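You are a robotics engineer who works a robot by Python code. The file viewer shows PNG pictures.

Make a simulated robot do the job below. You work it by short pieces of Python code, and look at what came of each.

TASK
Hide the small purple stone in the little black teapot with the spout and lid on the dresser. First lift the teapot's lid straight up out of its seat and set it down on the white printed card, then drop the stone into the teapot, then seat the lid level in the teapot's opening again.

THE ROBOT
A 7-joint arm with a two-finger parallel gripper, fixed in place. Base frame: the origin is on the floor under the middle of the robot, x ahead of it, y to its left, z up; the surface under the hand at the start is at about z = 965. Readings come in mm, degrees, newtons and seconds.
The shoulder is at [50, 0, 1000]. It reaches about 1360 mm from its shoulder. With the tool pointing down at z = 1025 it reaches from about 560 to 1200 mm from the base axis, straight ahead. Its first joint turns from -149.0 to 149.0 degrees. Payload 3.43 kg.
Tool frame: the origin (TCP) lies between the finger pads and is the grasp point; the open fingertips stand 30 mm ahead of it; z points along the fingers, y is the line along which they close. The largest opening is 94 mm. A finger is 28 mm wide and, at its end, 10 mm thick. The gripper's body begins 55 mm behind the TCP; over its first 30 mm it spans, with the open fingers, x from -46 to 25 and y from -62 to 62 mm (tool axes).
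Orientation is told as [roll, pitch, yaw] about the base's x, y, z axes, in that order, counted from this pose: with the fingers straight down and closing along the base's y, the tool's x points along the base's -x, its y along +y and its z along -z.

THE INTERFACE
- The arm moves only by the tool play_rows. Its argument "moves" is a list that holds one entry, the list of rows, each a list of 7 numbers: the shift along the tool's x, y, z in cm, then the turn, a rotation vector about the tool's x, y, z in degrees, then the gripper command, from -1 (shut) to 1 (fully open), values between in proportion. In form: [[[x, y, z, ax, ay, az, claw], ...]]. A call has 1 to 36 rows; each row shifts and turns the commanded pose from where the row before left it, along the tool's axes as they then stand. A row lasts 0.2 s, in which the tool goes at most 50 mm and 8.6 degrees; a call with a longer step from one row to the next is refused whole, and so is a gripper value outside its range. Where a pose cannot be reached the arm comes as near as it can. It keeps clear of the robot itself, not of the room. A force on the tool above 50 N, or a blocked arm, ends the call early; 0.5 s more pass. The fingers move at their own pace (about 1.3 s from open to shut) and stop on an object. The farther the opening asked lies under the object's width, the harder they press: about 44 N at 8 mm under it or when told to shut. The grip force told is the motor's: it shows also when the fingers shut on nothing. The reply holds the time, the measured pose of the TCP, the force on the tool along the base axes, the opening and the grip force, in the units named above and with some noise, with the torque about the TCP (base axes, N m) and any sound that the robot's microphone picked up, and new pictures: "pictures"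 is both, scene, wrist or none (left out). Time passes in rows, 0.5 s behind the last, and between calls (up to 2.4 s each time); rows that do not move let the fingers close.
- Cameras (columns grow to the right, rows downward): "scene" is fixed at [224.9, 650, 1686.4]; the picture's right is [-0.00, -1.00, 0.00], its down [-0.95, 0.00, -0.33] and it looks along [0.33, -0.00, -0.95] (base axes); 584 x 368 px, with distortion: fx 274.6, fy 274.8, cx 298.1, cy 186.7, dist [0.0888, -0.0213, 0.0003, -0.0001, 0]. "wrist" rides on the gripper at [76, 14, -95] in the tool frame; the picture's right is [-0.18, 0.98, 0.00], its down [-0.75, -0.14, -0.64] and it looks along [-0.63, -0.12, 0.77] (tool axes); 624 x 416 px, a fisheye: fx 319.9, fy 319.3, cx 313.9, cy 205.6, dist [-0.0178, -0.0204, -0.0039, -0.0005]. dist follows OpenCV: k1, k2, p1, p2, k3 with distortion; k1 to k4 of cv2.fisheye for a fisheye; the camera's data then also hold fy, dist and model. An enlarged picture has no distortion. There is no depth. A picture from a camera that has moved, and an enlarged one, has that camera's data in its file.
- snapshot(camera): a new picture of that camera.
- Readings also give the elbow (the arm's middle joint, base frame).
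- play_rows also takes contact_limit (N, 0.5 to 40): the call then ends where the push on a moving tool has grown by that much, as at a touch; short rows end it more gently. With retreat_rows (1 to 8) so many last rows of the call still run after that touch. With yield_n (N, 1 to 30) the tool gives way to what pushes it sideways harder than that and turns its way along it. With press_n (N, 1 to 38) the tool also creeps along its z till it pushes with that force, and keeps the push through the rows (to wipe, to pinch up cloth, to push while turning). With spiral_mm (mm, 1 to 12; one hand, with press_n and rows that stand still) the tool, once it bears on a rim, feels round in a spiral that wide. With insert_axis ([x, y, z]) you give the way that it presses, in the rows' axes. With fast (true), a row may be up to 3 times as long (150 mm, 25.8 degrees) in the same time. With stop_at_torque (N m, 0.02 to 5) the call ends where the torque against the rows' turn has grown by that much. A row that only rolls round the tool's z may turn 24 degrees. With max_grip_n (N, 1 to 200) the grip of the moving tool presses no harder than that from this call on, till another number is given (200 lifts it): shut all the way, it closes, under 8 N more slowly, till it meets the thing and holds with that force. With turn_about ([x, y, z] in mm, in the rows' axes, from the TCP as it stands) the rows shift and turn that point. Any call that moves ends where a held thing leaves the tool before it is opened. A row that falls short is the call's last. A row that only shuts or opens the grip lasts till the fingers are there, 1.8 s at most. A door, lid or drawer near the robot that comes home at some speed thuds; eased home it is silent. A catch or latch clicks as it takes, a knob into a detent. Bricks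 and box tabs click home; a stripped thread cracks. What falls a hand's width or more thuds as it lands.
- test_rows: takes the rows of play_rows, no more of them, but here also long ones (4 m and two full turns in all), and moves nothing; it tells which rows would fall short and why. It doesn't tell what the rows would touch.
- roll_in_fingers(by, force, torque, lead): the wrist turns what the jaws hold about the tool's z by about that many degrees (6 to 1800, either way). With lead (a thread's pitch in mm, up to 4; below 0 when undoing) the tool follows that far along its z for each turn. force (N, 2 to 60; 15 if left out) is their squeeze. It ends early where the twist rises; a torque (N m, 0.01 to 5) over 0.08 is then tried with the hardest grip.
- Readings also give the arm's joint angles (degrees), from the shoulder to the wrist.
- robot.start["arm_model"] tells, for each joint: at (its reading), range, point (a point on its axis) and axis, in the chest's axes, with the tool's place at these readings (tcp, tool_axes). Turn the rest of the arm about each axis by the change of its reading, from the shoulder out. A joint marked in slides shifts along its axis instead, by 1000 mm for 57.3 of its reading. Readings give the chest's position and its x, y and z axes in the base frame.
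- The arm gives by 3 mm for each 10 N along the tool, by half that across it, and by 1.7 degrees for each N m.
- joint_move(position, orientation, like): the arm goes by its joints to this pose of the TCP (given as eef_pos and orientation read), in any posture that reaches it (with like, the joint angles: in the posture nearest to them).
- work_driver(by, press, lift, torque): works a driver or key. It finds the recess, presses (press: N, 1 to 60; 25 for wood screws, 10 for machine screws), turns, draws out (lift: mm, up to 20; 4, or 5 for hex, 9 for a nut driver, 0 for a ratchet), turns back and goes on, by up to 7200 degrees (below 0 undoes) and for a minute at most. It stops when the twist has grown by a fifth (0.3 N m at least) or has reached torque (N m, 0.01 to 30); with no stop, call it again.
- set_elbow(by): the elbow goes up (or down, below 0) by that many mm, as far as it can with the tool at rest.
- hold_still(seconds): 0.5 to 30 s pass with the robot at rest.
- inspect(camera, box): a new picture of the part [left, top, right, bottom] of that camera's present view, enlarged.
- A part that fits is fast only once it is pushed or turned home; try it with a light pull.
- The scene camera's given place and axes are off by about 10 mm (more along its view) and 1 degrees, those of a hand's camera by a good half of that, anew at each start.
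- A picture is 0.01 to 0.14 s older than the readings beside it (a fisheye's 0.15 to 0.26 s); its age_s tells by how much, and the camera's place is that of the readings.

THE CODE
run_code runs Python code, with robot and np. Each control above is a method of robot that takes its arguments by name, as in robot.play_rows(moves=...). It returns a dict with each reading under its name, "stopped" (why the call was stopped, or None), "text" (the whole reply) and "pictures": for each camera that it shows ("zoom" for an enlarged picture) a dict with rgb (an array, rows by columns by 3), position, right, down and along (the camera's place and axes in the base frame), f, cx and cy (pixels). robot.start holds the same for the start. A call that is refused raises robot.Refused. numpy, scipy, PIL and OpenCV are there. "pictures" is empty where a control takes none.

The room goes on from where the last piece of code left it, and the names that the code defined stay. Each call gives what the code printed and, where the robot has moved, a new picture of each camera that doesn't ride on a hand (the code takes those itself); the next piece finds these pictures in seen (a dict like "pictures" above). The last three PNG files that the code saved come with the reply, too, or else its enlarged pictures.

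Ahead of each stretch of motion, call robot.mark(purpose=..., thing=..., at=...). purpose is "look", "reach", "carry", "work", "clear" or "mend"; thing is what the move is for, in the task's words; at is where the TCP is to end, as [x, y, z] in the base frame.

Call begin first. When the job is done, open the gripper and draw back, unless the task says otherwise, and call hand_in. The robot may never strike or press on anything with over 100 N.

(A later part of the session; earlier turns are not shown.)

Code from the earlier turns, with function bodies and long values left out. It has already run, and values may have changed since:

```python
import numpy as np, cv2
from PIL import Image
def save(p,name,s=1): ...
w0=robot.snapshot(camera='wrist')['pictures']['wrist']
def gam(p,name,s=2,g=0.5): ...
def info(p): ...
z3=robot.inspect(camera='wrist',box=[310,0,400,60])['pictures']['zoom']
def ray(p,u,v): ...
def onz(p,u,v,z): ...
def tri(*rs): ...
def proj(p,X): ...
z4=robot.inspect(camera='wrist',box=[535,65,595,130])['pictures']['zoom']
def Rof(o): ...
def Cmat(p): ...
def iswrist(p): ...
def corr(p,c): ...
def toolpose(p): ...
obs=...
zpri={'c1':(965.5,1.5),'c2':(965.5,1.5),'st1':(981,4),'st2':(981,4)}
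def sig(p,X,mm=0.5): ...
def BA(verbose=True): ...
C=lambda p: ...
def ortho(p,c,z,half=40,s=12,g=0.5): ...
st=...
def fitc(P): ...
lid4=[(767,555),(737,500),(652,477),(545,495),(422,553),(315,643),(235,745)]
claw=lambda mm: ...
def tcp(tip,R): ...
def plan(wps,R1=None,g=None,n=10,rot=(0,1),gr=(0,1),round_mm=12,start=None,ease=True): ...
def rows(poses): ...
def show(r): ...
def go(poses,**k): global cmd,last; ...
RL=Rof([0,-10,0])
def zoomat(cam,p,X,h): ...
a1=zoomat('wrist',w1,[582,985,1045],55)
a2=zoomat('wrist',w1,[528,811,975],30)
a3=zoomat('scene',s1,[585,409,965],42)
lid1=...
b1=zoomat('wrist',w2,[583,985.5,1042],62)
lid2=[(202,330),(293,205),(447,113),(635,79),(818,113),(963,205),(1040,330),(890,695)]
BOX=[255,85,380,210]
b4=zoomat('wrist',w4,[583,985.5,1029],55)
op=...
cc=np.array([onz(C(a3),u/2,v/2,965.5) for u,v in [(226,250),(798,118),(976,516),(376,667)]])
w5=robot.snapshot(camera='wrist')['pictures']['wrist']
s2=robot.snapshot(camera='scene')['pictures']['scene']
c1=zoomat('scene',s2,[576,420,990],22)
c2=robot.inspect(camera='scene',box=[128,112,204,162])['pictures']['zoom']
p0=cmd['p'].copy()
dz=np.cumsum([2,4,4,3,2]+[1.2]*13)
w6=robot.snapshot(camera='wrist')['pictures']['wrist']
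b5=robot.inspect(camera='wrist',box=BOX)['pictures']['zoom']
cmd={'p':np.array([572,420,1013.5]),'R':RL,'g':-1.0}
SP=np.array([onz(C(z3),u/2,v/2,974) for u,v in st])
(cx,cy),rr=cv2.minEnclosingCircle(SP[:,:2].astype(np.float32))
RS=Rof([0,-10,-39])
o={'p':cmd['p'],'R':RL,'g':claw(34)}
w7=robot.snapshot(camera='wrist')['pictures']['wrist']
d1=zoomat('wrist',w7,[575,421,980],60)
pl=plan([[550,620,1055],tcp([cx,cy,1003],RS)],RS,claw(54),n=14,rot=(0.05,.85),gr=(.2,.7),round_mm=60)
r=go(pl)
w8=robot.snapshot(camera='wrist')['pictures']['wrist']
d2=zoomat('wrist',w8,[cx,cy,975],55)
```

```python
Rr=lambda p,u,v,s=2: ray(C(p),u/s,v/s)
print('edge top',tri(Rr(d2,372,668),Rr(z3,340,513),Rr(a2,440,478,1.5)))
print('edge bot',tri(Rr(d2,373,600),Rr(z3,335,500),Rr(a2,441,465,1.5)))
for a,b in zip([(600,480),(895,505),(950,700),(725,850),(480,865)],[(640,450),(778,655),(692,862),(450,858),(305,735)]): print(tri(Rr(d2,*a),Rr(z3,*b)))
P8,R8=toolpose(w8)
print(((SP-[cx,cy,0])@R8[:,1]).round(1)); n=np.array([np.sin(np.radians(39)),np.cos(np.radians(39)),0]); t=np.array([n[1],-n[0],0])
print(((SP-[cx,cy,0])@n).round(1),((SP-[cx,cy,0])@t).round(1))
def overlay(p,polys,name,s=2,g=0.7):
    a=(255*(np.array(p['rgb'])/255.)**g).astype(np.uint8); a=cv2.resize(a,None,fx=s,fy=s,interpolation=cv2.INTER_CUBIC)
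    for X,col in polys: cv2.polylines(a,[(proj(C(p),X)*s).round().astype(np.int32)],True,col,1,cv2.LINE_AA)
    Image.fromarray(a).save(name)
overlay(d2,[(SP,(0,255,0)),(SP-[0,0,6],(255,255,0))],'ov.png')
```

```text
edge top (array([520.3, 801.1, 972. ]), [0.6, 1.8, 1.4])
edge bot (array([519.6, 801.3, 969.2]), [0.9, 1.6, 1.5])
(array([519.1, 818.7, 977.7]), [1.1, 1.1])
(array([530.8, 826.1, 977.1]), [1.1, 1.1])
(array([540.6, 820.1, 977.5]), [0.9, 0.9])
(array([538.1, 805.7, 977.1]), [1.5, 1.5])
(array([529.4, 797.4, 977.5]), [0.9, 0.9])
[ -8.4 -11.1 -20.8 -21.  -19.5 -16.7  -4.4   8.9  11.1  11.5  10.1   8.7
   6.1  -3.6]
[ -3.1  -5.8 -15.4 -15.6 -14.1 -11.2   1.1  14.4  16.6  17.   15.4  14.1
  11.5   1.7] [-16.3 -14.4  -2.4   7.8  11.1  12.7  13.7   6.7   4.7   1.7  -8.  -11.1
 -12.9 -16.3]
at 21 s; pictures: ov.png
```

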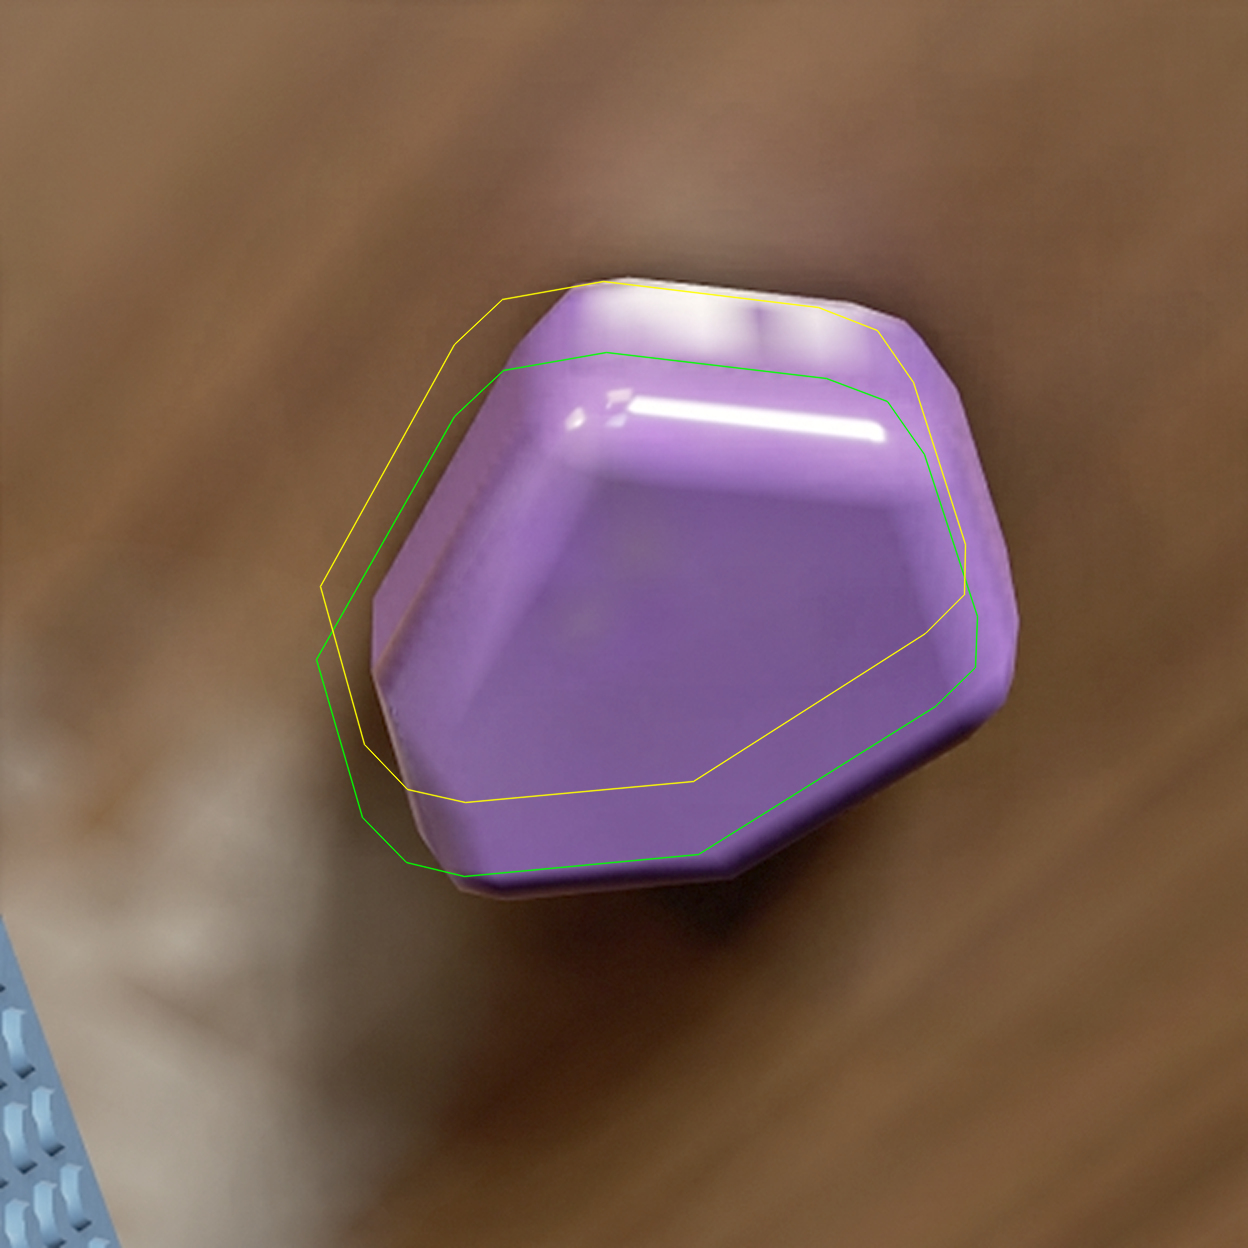

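```python
off=P8-cmd['p']; RS2=Rof([0,-6,-39.5])
T=np.array([cx,cy,968.0])+3.0*n+1.0*t
r=go(plan([tcp(T,RS2)-off],RS2,claw(46),n=7,rot=(0,.8)),contact_limit=4)
w9=robot.snapshot(camera='wrist')['pictures']['wrist']; P9,R9=toolpose(w9); print(P9+30*R9[:,2],T)
BOX2=[250,100,390,230]
e1=robot.inspect(camera='wrist',box=BOX2)['pictures']['zoom']; gam(e1,'e1.png',2,0.8)
if not r['stopped']:
    r=go([{'p':cmd['p'],'R':cmd['R'],'g':-1.0}],max_grip_n=18)
    e2=robot.inspect(camera='wrist',box=BOX2)['pictures']['zoom']; gam(e2,'e2.png',2,0.8)
```

```text
{'t': 22.9, 'stopped': None, 'eef_pos': [527.9, 813.3, 999.5], 'orientation': [-0.2, -6.1, -39.7], 'contact_force': [0.4, 0.3, -0.5], 'moment': [0.03, -0.03, 0.0], 'finger_gap': 45.6, 'grip_force': 0.0, 'joint angles': [-60.8, 101.8, 13.4, 13.4, -6.1, -103.1, 99.1]} {"joints allow a turn about the tool's z of": [70.0, -270.0]}
cmd [ 528.3  814.  1000. ] err [-0.4 -0.7 -0.5]
[531.47061826 814.0829694  968.80106128] [531.77082003 812.81332355 968.        ]
{'t': 24.3, 'stopped': None, 'eef_pos': [528.3, 813.5, 999.3], 'orientation': [-0.2, -6.2, -39.6], 'contact_force': [0.0, 0.5, -0.2], 'moment': [-0.01, 0.0, 0.0], 'finger_gap': 31.6, 'grip_force': 16.9, 'joint angles': [-60.8, 101.8, 13.4, 13.4, -6.1, -103.1, 99.0]} {'mean force': [-0.31, -0.08, -0.06], "joints allow a turn about the tool's z of": [70.0, -270.0]}
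cmd [ 528.3  814.  1000. ] err [-0.  -0.5 -0.7]
at 24 s; pictures: scene, e1.png, e2.png
```

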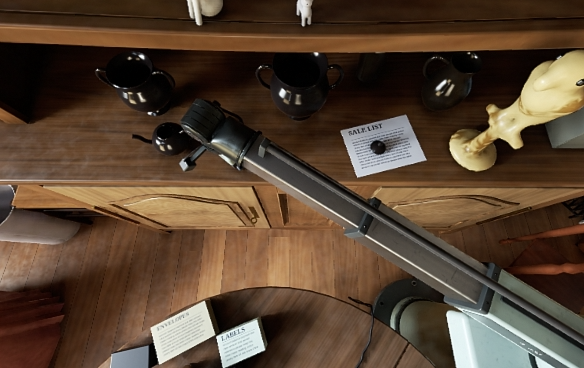

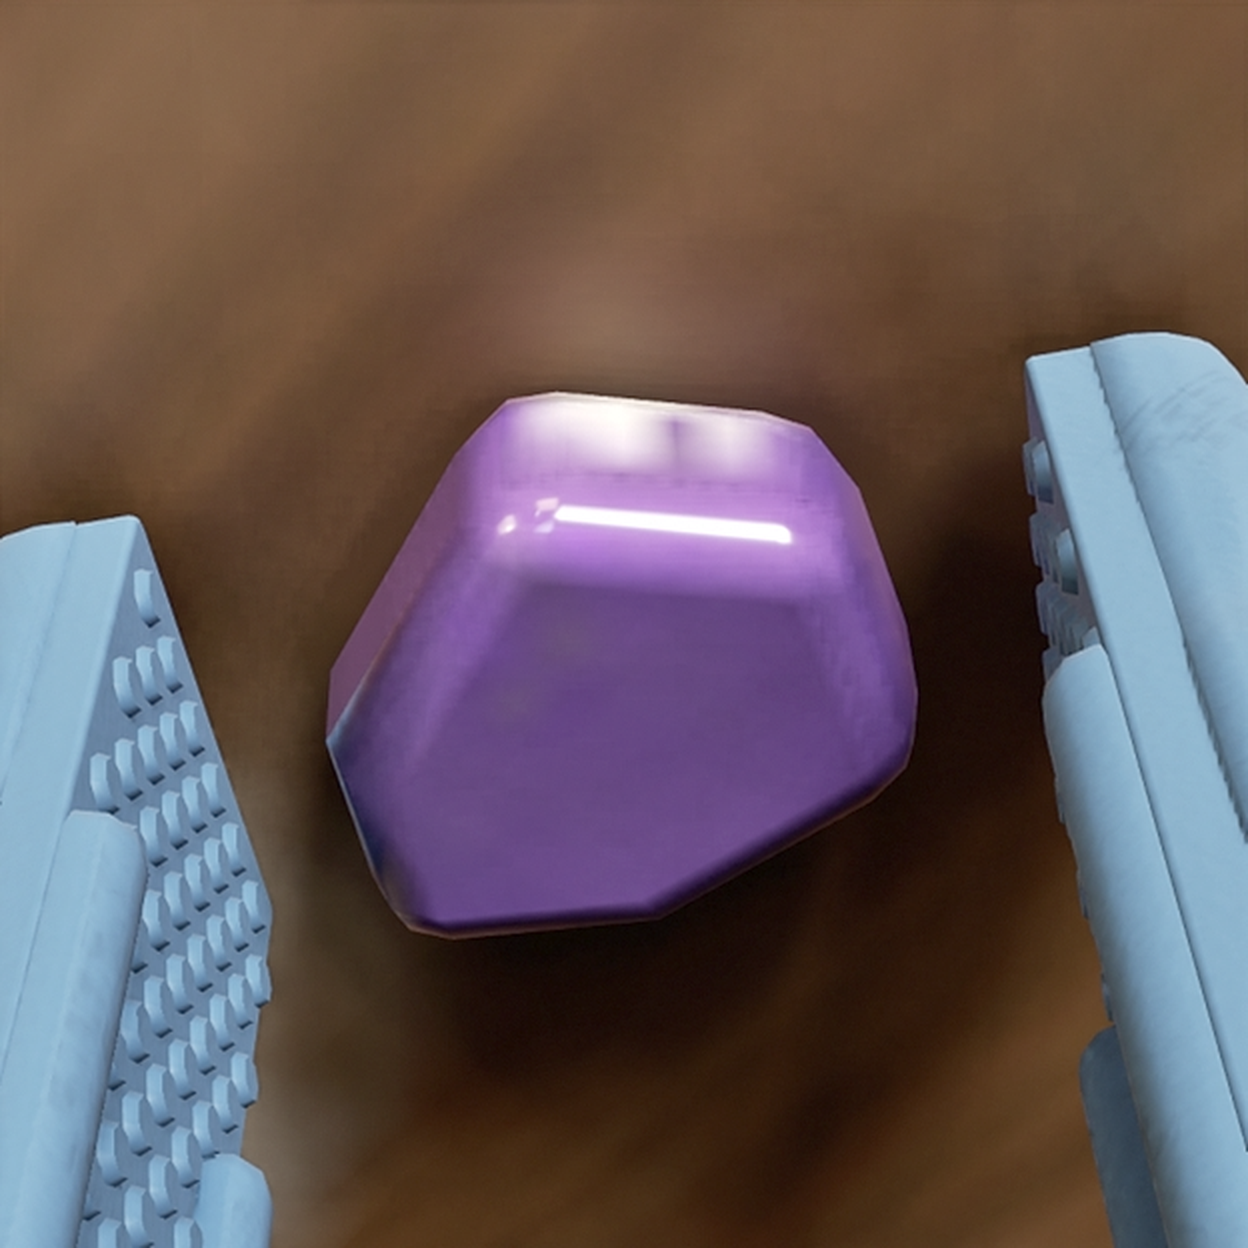

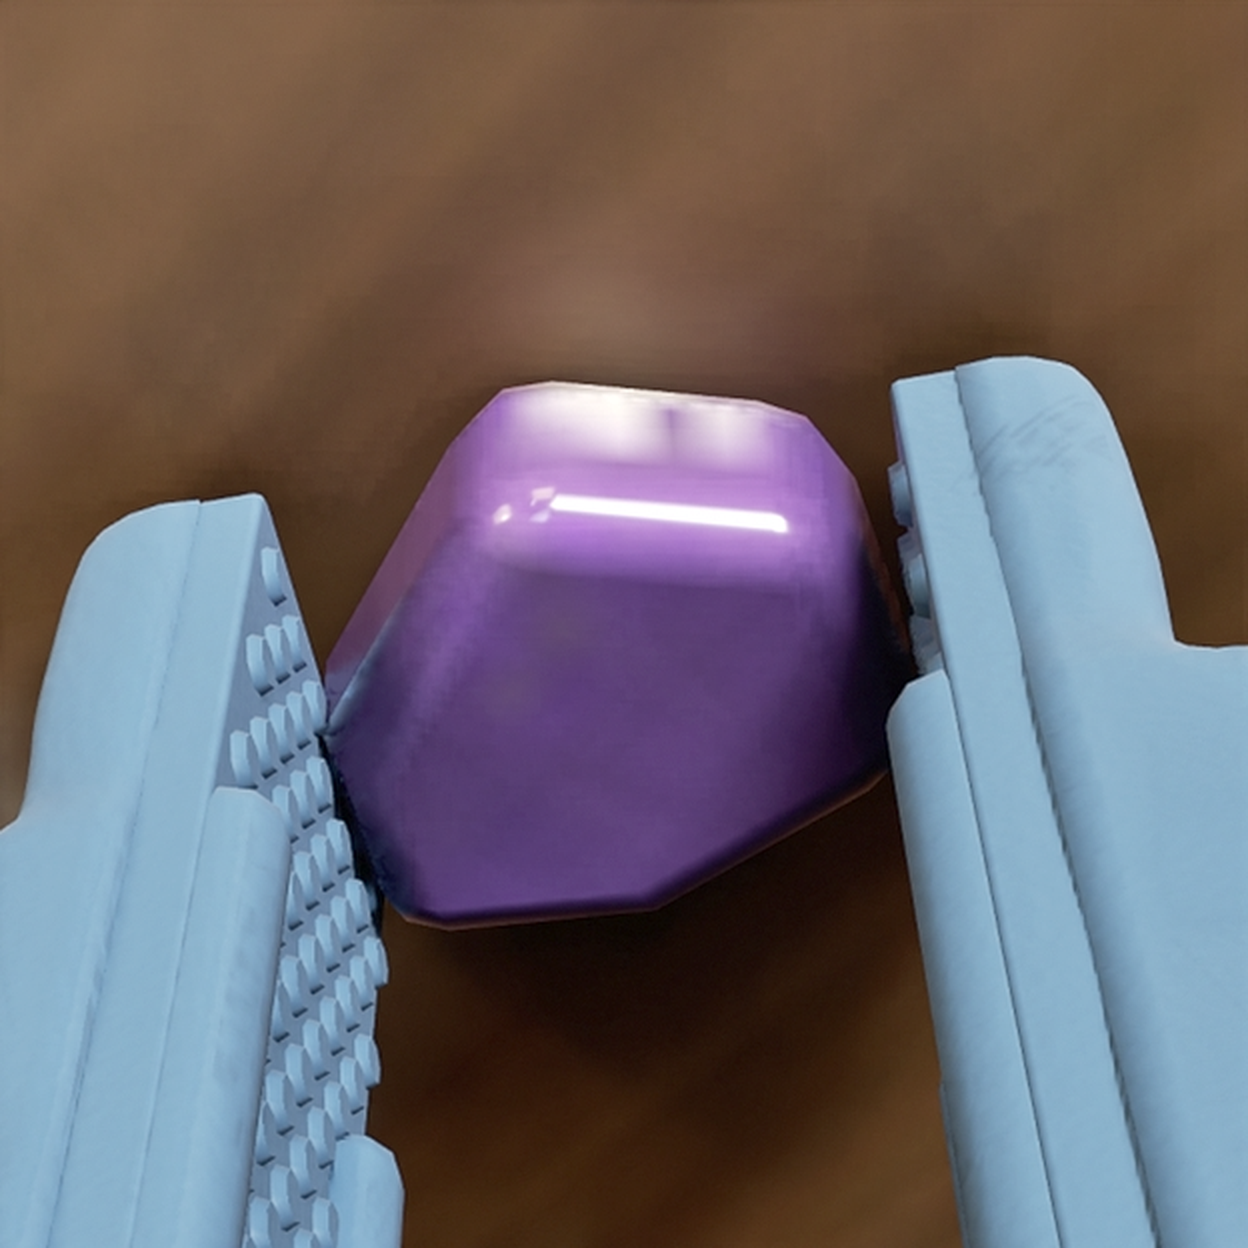

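```python
Pe,Re=toolpose(e2)
pairs=[((503,390),0,968.3),((552,381),13,968.3),((758,400),12,968.3),((806,416),11,968.3),((326,665),2,968.3),((323,732),2,973.5)]
D=np.array([onz(C(e2),u/2,v/2,z)-SP[i] for (u,v),i,z in pairs]); print(D.round(1))
sh=np.r_[D.mean(0)[:2],0]
Sc=Re.T@(np.array([cx,cy,971])+sh-Pe); print('stone centre in tool',Sc)
SPt=(SP+sh-[0,0,3]-Pe)@Re
for z in (1028,1029,1030,1031): print('open',z,fitc([onz(C(b4),u/2,v/2,z) for u,v in op]),fitc([onz(C(b1),u/2,v/2,z) for u,v in lid2]),fitc([onz(C(a1),u/2,v/2,z) for u,v in lid1]),fitc([onz(C(z4),u/2,v/2,z) for u,v in lid4]))
offp=np.array([0.6,1.1,-2.6])
O=np.array([582.5,985.8,1030.])
A=O+[0,0,26]-RL@Sc-offp
robot.mark(purpose='carry',thing="small purple stone",at=(A-[0,0,19]).round(1).tolist())
pl=plan([cmd['p']+[0,0,55],[555,880,1108],[A[0],A[1]-10,1110],A],RL,n=15,rot=(0.15,.85),round_mm=18)
print(np.abs(np.array(rows(pl)[0])).max(0), robot.test_rows(moves=rows(pl))['text'])
r=go(pl)
w10=robot.snapshot(camera='wrist')['pictures']['wrist']; print(toolpose(w10)[0])
BOX3=[245,70,395,215]
e3=robot.inspect(camera='wrist',box=BOX3)['pictures']['zoom']; gam(e3,'e3.png',2,0.55)
```

```text
[[ 2.8  4.  -5.7]
 [ 1.3  2.3 -5.7]
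 [ 1.5  2.5 -5.7]
 [ 1.   2.5 -5.7]
 [ 3.3  2.4 -5.7]
 [ 3.6  2.1 -0.5]]
stone centre in tool [ 0.8145558  -1.11424413 27.8719543 ]
open 1028 (array([584.7, 985.8]), np.float64(20.3), np.float64(0.15)) (array([582.9, 986. ]), np.float64(22.6), np.float64(0.02)) (array([584. , 985.5]), np.float64(22.5), np.float64(0.04)) (array([582.8, 987.4]), np.float64(22.7), np.float64(0.13))
open 1029 (array([584.1, 985.9]), np.float64(20.2), np.float64(0.15)) (array([582.1, 986.1]), np.float64(22.4), np.float64(0.02)) (array([583.4, 985.6]), np.float64(22.4), np.float64(0.04)) (array([582.3, 986.5]), np.float64(22.5), np.float64(0.13))
open 1030 (array([583.5, 986. ]), np.float64(20.0), np.float64(0.15)) (array([581.3, 986.2]), np.float64(22.2), np.float64(0.02)) (array([582.7, 985.7]), np.float64(22.2), np.float64(0.04)) (array([581.8, 985.5]), np.float64(22.4), np.float64(0.13))
open 1031 (array([583., 986.]), np.float64(19.9), np.float64(0.15)) (array([580.5, 986.3]), np.float64(22.0), np.float64(0.02)) (array([582. , 985.7]), np.float64(22.1), np.float64(0.04)) (array([581.4, 984.5]), np.float64(22.3), np.float64(0.13))
[0.23381735 2.52376429 1.77679294 0.78311342 0.54695261 5.57214153
 1.        ] every row is in reach
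{'t': 27.6, 'stopped': None, 'eef_pos': [579.3, 983.4, 1085.8], 'orientation': [-0.2, -10.0, 0.1], 'contact_force': [-0.2, 0.3, -1.0], 'moment': [-0.03, -0.03, -0.03], 'finger_gap': 31.7, 'grip_force': 15.8, 'joint angles': [-63.4, 104.3, 18.2, 18.2, -9.1, -99.9, 61.4]} {"joints allow a turn about the tool's z of": [110.0, -230.0]}
cmd [ 577.9  985.8 1086.2] err [ 1.4 -2.4 -0.4]
[ 578.28975783  985.79774108 1085.38152521]
at 28 s; pictures: scene, e3.png
```

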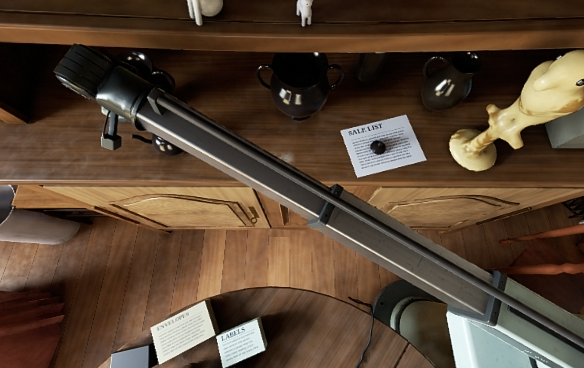

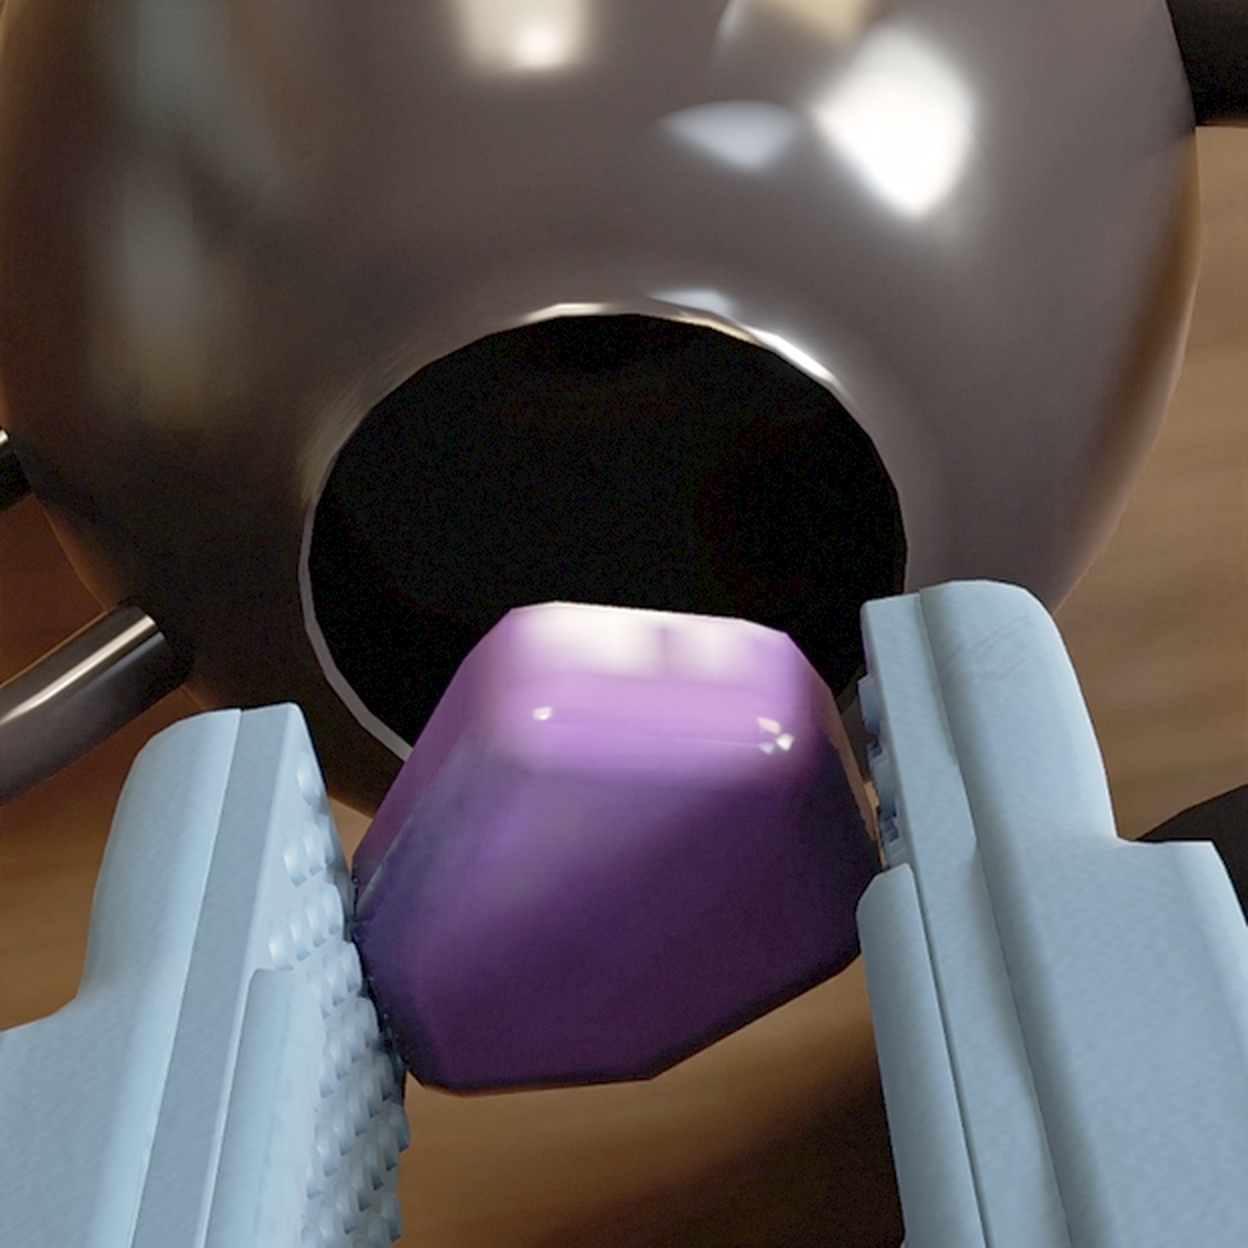

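```python
op3=[(308,570),(314,512),(336,460),(371,410),(421,368),(482,337),(558,316),(635,314),(712,327),(783,355),(835,393),(875,442),(897,495),(902,555),(315,625),(337,675)]
for z in (1028,1029,1030,1031): print('open',z,fitc([onz(C(e3),u/2,v/2,z) for u,v in op3]))
P10,R10=toolpose(e3); cur=P10+R10@Sc; print('stone',cur)
oc=fitc([onz(C(e3),u/2,v/2,1029.5) for u,v in op3])[0]
d=np.r_[oc,1036.2]-cur; print(d)
r=go(plan([cmd['p']+d],n=6),contact_limit=2.5)
e4=robot.inspect(camera='wrist',box=BOX2)['pictures']['zoom']; P11,R11=toolpose(e4); print(P11+R11@Sc)
th=np.linspace(0,2*np.pi,60); circ=lambda c,r:np.array(c)+r*np.c_[np.cos(th),np.sin(th),0*th]
X=P11+SPt@R11.T; X2=X.copy(); X2[:,2]=1029.5
overlay(e4,[(X2,(0,255,0)),(circ([*oc,1029.5],20.1),(255,255,0))],'ov.png',2,0.55)
```

```text
open 1028 (array([584.3, 986. ]), np.float64(20.3), np.float64(0.08))
open 1029 (array([583.6, 986.1]), np.float64(20.2), np.float64(0.08))
open 1030 (array([582.8, 986.2]), np.float64(20.0), np.float64(0.08))
open 1031 (array([582.1, 986.3]), np.float64(19.9), np.float64(0.08))
stone [ 582.40447383  984.64310905 1057.80459981]
[  0.79552617   1.45689095 -21.60459981]
{'t': 29.3, 'stopped': "stopped in row 6: the force on the tool changed by as much as was asked; the commanded pose now lies on the row's line, as far along as the tool got", 'eef_pos': [578.7, 986.8, 1066.6], 'orientation': [-0.2, -10.0, 0.0], 'contact_force': [-0.7, -0.7, 1.0], 'moment': [0.03, -0.03, 0.03], 'finger_gap': 31.7, 'grip_force': 16.4, 'joint angles': [-63.4, 103.5, 18.2, 18.2, -9.1, -99.0, 61.6]} {"joints allow a turn about the tool's z of": [110.0, -230.0], 'stopped in row 6': "the force on the tool changed by as much as was asked; the commanded pose now lies on the row's line, as far along as the tool got"}
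cmd [ 578.7  987.3 1064.6] err [ 0.  -0.5  2. ]
[ 581.89526965  988.55097753 1038.8460302 ]
at 29 s; pictures: scene, ov.png
```

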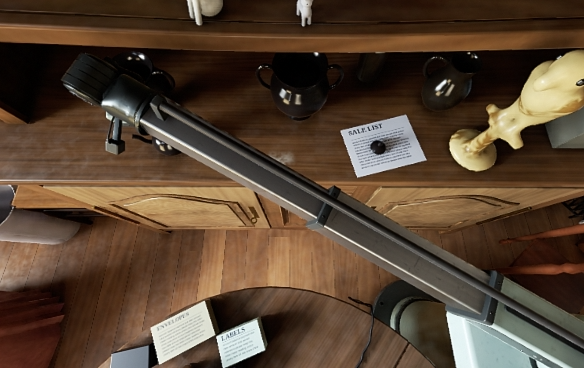

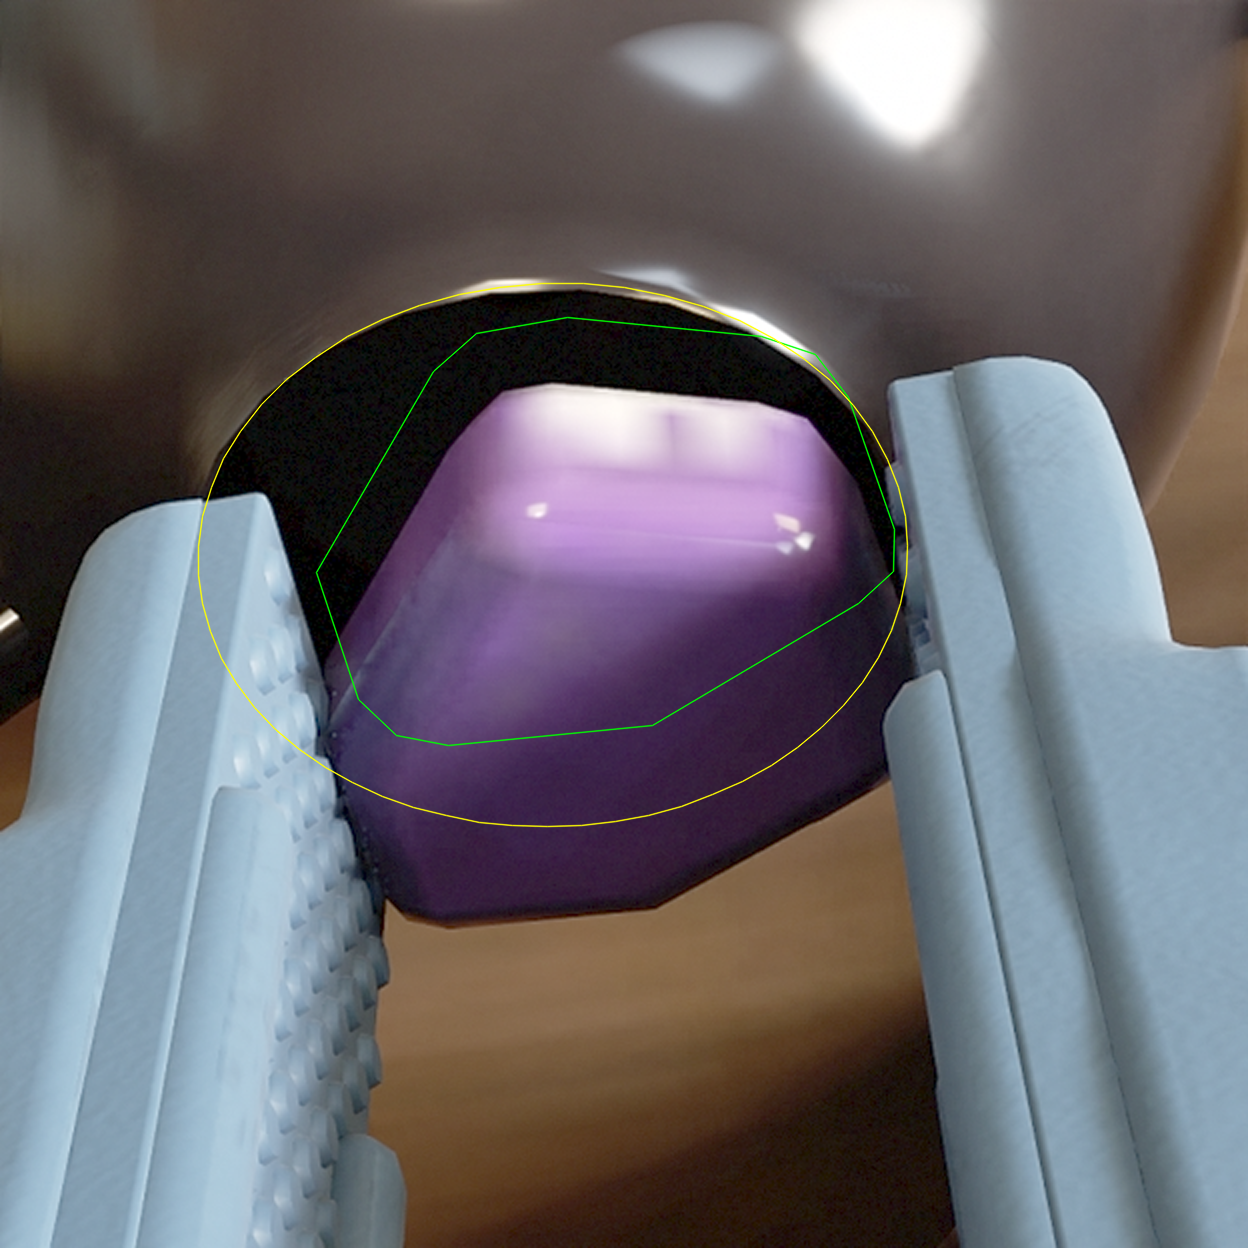

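```python
cmd={'p':np.array([578.6,987.15,1066.6]),'R':RL,'g':-1.0}
r=go(plan([cmd['p']+[1.6,-2.3,0.2]],n=2),contact_limit=3)
e5=robot.inspect(camera='wrist',box=BOX2)['pictures']['zoom']; P11,R11=toolpose(e5); print(P11+R11@Sc)
X=P11+SPt@R11.T; X2=X.copy(); X2[:,2]=1029.5
overlay(e5,[(X2,(0,255,0)),(circ([*oc,1029.5],20.1),(255,255,0))],'ov.png',2,0.55)
```

```text
{'t': 30.1, 'stopped': None, 'eef_pos': [581.6, 984.1, 1069.2], 'orientation': [-0.2, -10.0, 0.1], 'contact_force': [-0.4, 0.1, 0.3], 'moment': [-0.01, 0.04, -0.01], 'finger_gap': 31.7, 'grip_force': 16.1, 'joint angles': [-63.3, 103.6, 18.2, 18.2, -9.1, -99.1, 61.5]} {"joints allow a turn about the tool's z of": [110.0, -230.0]}
cmd [ 580.2  984.8 1066.8] err [ 1.4 -0.8  2.4]
[ 584.1899596   985.35750827 1040.10278435]
at 30 s; pictures: scene, ov.png
```

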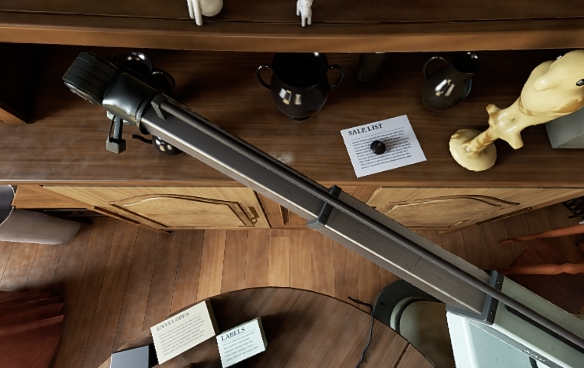

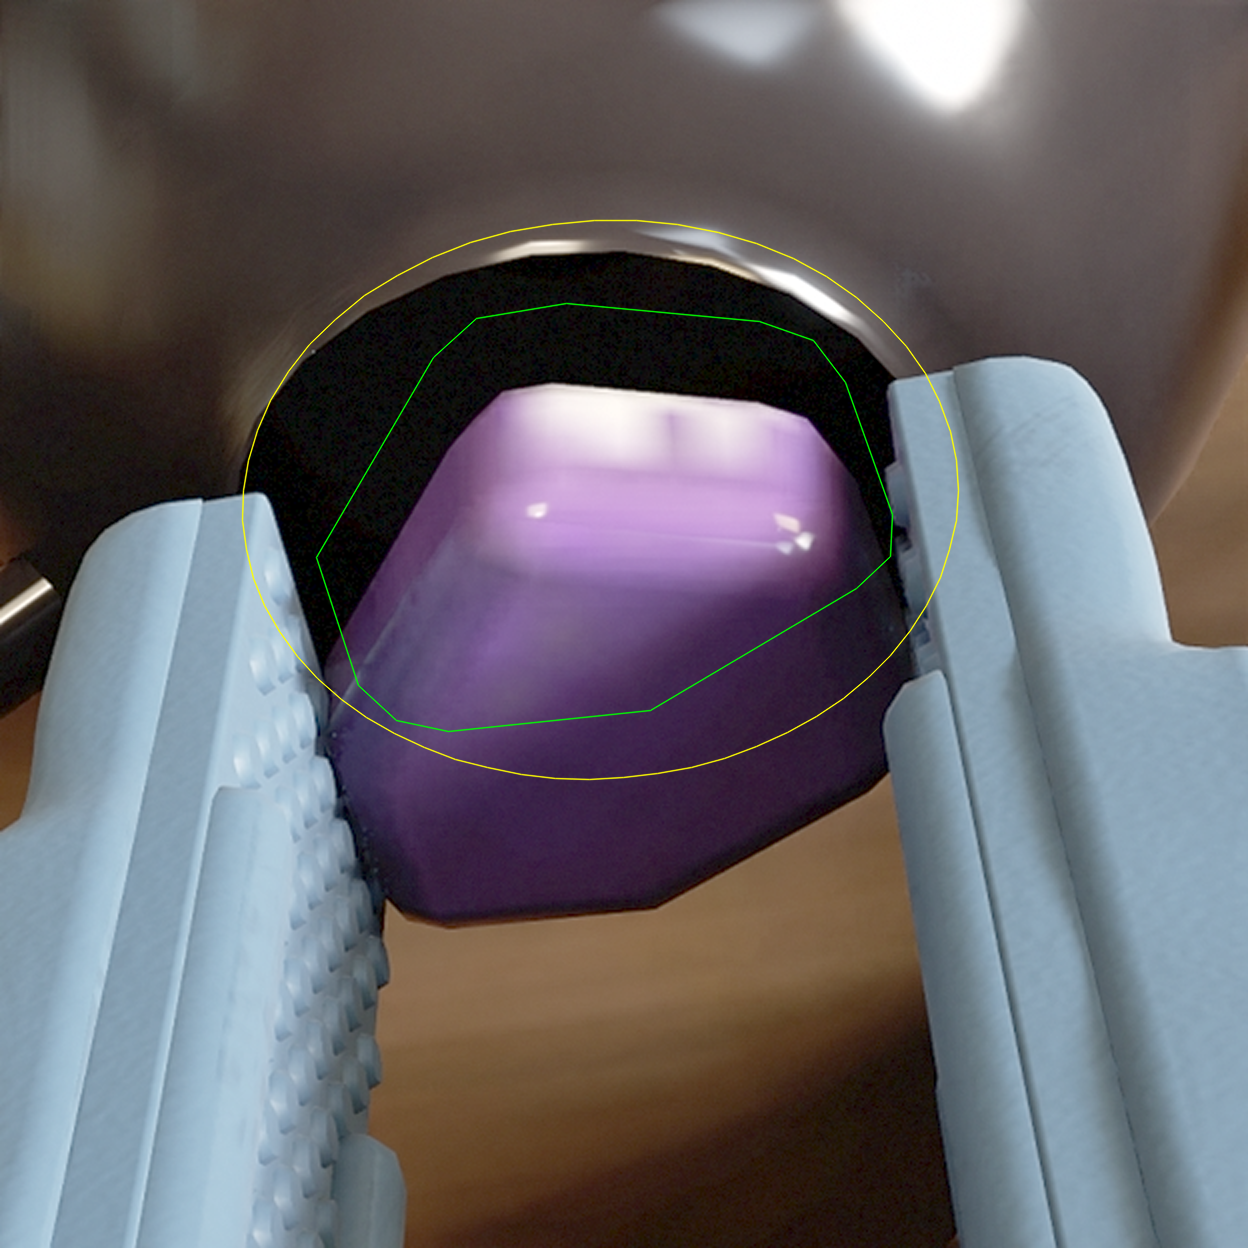

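```python
robot.mark(purpose='clear',thing="small purple stone",at=(cmd['p']+[0,0,30]).round(1).tolist())
r=go([{'p':cmd['p'],'R':RL,'g':claw(42)}]); print(r['text'])
e6=robot.inspect(camera='wrist',box=BOX2)['pictures']['zoom']; gam(e6,'e6.png',2,0.45)
```

```text
{'t': 30.9, 'stopped': None, 'eef_pos': [581.6, 984.1, 1069.3], 'orientation': [-0.2, -10.0, 0.0], 'contact_force': [0.1, -0.1, 0.2], 'moment': [-0.02, 0.03, 0.03], 'finger_gap': 42.4, 'grip_force': 0.0, 'joint angles': [-63.3, 103.6, 18.2, 18.2, -9.1, -99.1, 61.5]} {'mean force': [0.15, 0.2, 0.05], "joints allow a turn about the tool's z of": [110.0, -230.0]}
cmd [ 580.2  984.8 1066.8] err [ 1.4 -0.8  2.5]
t: 30.9
eef_pos: [581.6, 984.1, 1069.3]
orientation: [-0.2, -10.0, 0.0]
contact_force: [0.1, -0.1, 0.2]
mean force: [0.15, 0.2, 0.05]
moment: [-0.02, 0.03, 0.03]
finger_gap: 42.4
grip_force: 0.0
joint angles: [-63.3, 103.6, 18.2, 18.2, -9.1, -99.1, 61.5]
elbow: [499.5, 896.9, 1242.8]
joints allow a turn about the tool's z of: [110.0, -230.0]
chest position: [0.1, 0.0, 999.8]
chest axes: [[1.0, 0.0, 0.0], [0.0, 1.0, 0.0], [0.0, 0.0, 1.0]]
at 31 s; pictures: scene, e6.png
```

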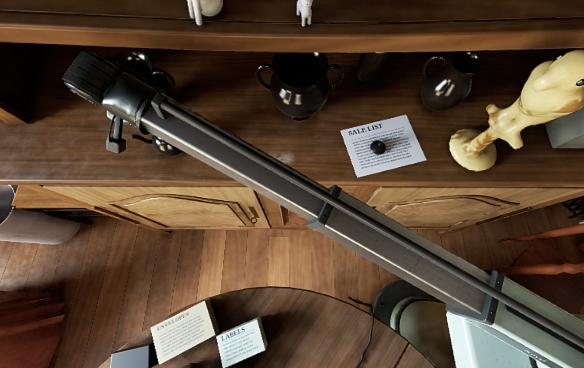

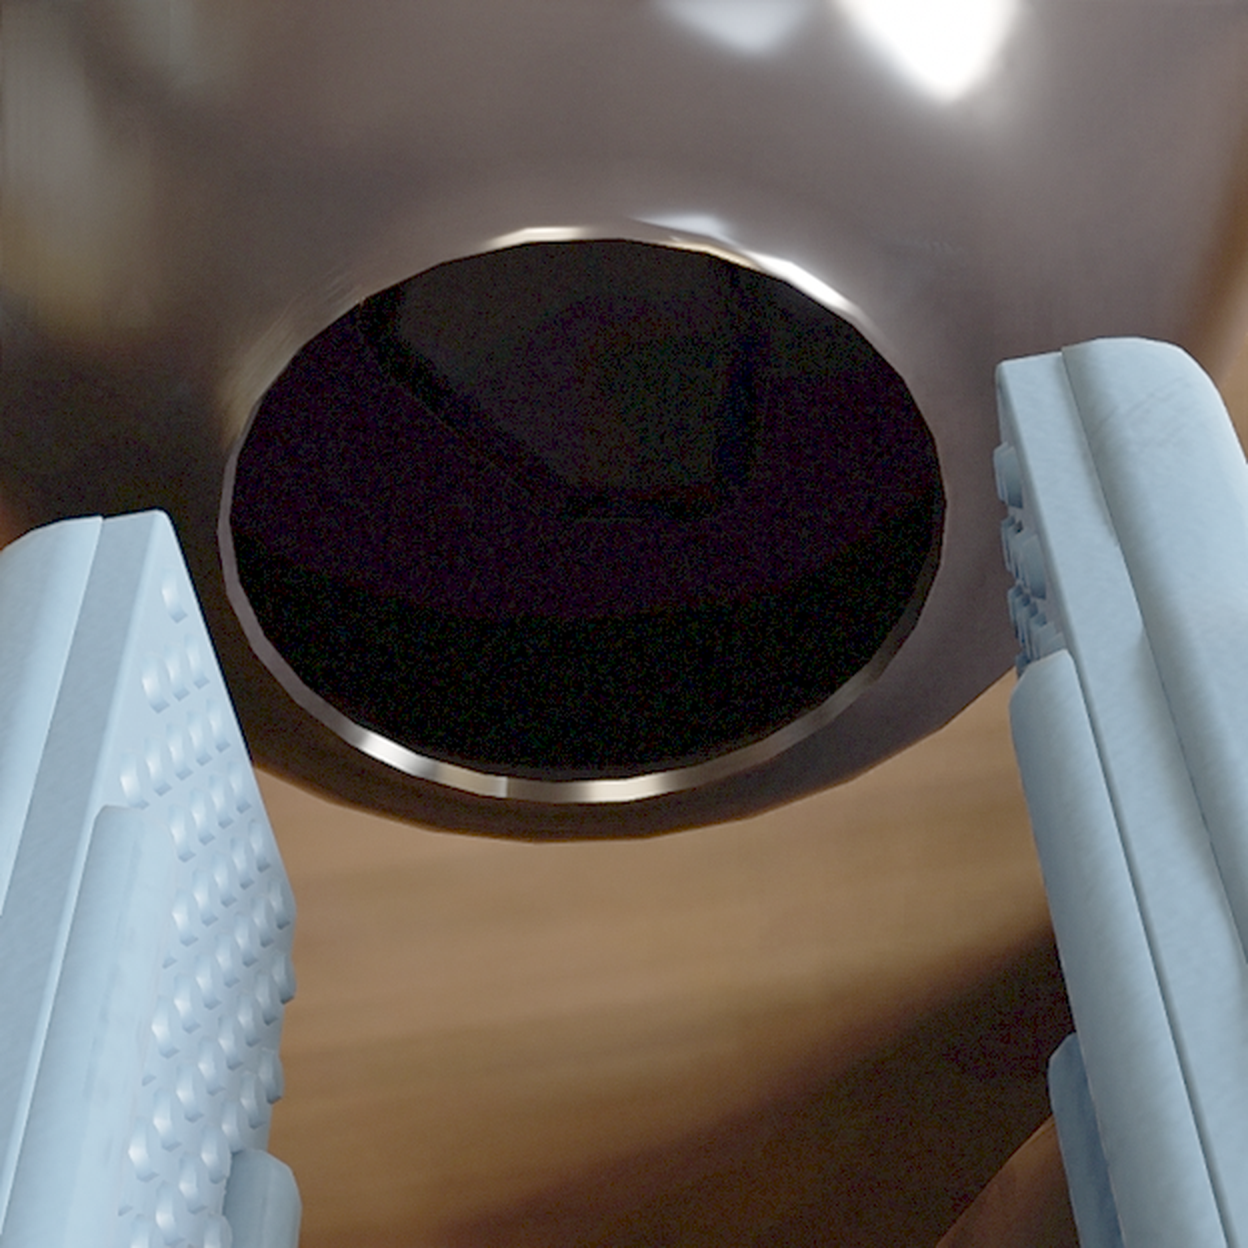

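```python
op6=[(229,524),(237,460),(262,400),(305,347),(365,300),(440,263),(528,241),(622,239),(712,253),(793,284),(858,327),(905,380),(933,440),(940,505),(930,570),(240,590),(270,648),(315,697),(372,733),(440,762),(510,778),(585,781),(660,772),(730,754),(795,722),(855,678)]
for z in (1028,1029,1030,1031,1032): print('open',z,fitc([onz(C(e6),u/2,v/2,z) for u,v in op6]))
print(toolpose(e6)[0])
robot.mark(purpose='reach',thing="teapot's lid",at=[572,420,1013.5])
p0=cmd['p']
pl=plan([p0+[-2,-10,32],[565,880,1097],[565,520,1062],[572,430,1056],[572,420,1041]],RL,claw(34),n=20,round_mm=14,gr=(.4,.5))
print(np.abs(np.array(rows(pl)[0])).max(0), robot.test_rows(moves=rows(pl))['text'])
r=go(pl)
w12=robot.snapshot(camera='wrist')['pictures']['wrist']; print(toolpose(w12)[0])
g1=zoomat('wrist',w12,[575,421,980],60); gam(g1,'g1.png',2,0.5)
c3=robot.inspect(camera='scene',box=[128,112,204,162])['pictures']['zoom']; gam(c3,'c3.png')
```

```text
open 1028 (array([585. , 984.9]), np.float64(20.2), np.float64(0.16))
open 1029 (array([584.1, 985. ]), np.float64(20.0), np.float64(0.16))
open 1030 (array([583.3, 985.1]), np.float64(19.8), np.float64(0.16))
open 1031 (array([582.5, 985.2]), np.float64(19.7), np.float64(0.16))
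open 1032 (array([581.6, 985.4]), np.float64(19.5), np.float64(0.16))
[ 580.07454309  986.4932072  1067.78081637]
[0.43259721 4.46070032 1.26509135 0.         0.         0.
 0.27659574] every row is in reach
{'t': 35.4, 'stopped': None, 'eef_pos': [573.9, 418.5, 1043.7], 'orientation': [-0.1, -9.9, 0.1], 'contact_force': [0.0, -0.3, -0.3], 'moment': [0.02, -0.01, 0.02], 'finger_gap': 34.1, 'grip_force': 0.1, 'joint angles': [-40.6, 110.4, 5.4, 5.4, -6.7, -102.8, 38.5]} {"joints allow a turn about the tool's z of": [130.0, -210.0]}
cmd [ 572.  420. 1041.] err [ 1.9 -1.5  2.7]
[ 573.84874283  420.61997768 1042.61581904]
at 35 s; pictures: scene, g1.png, c3.png
```

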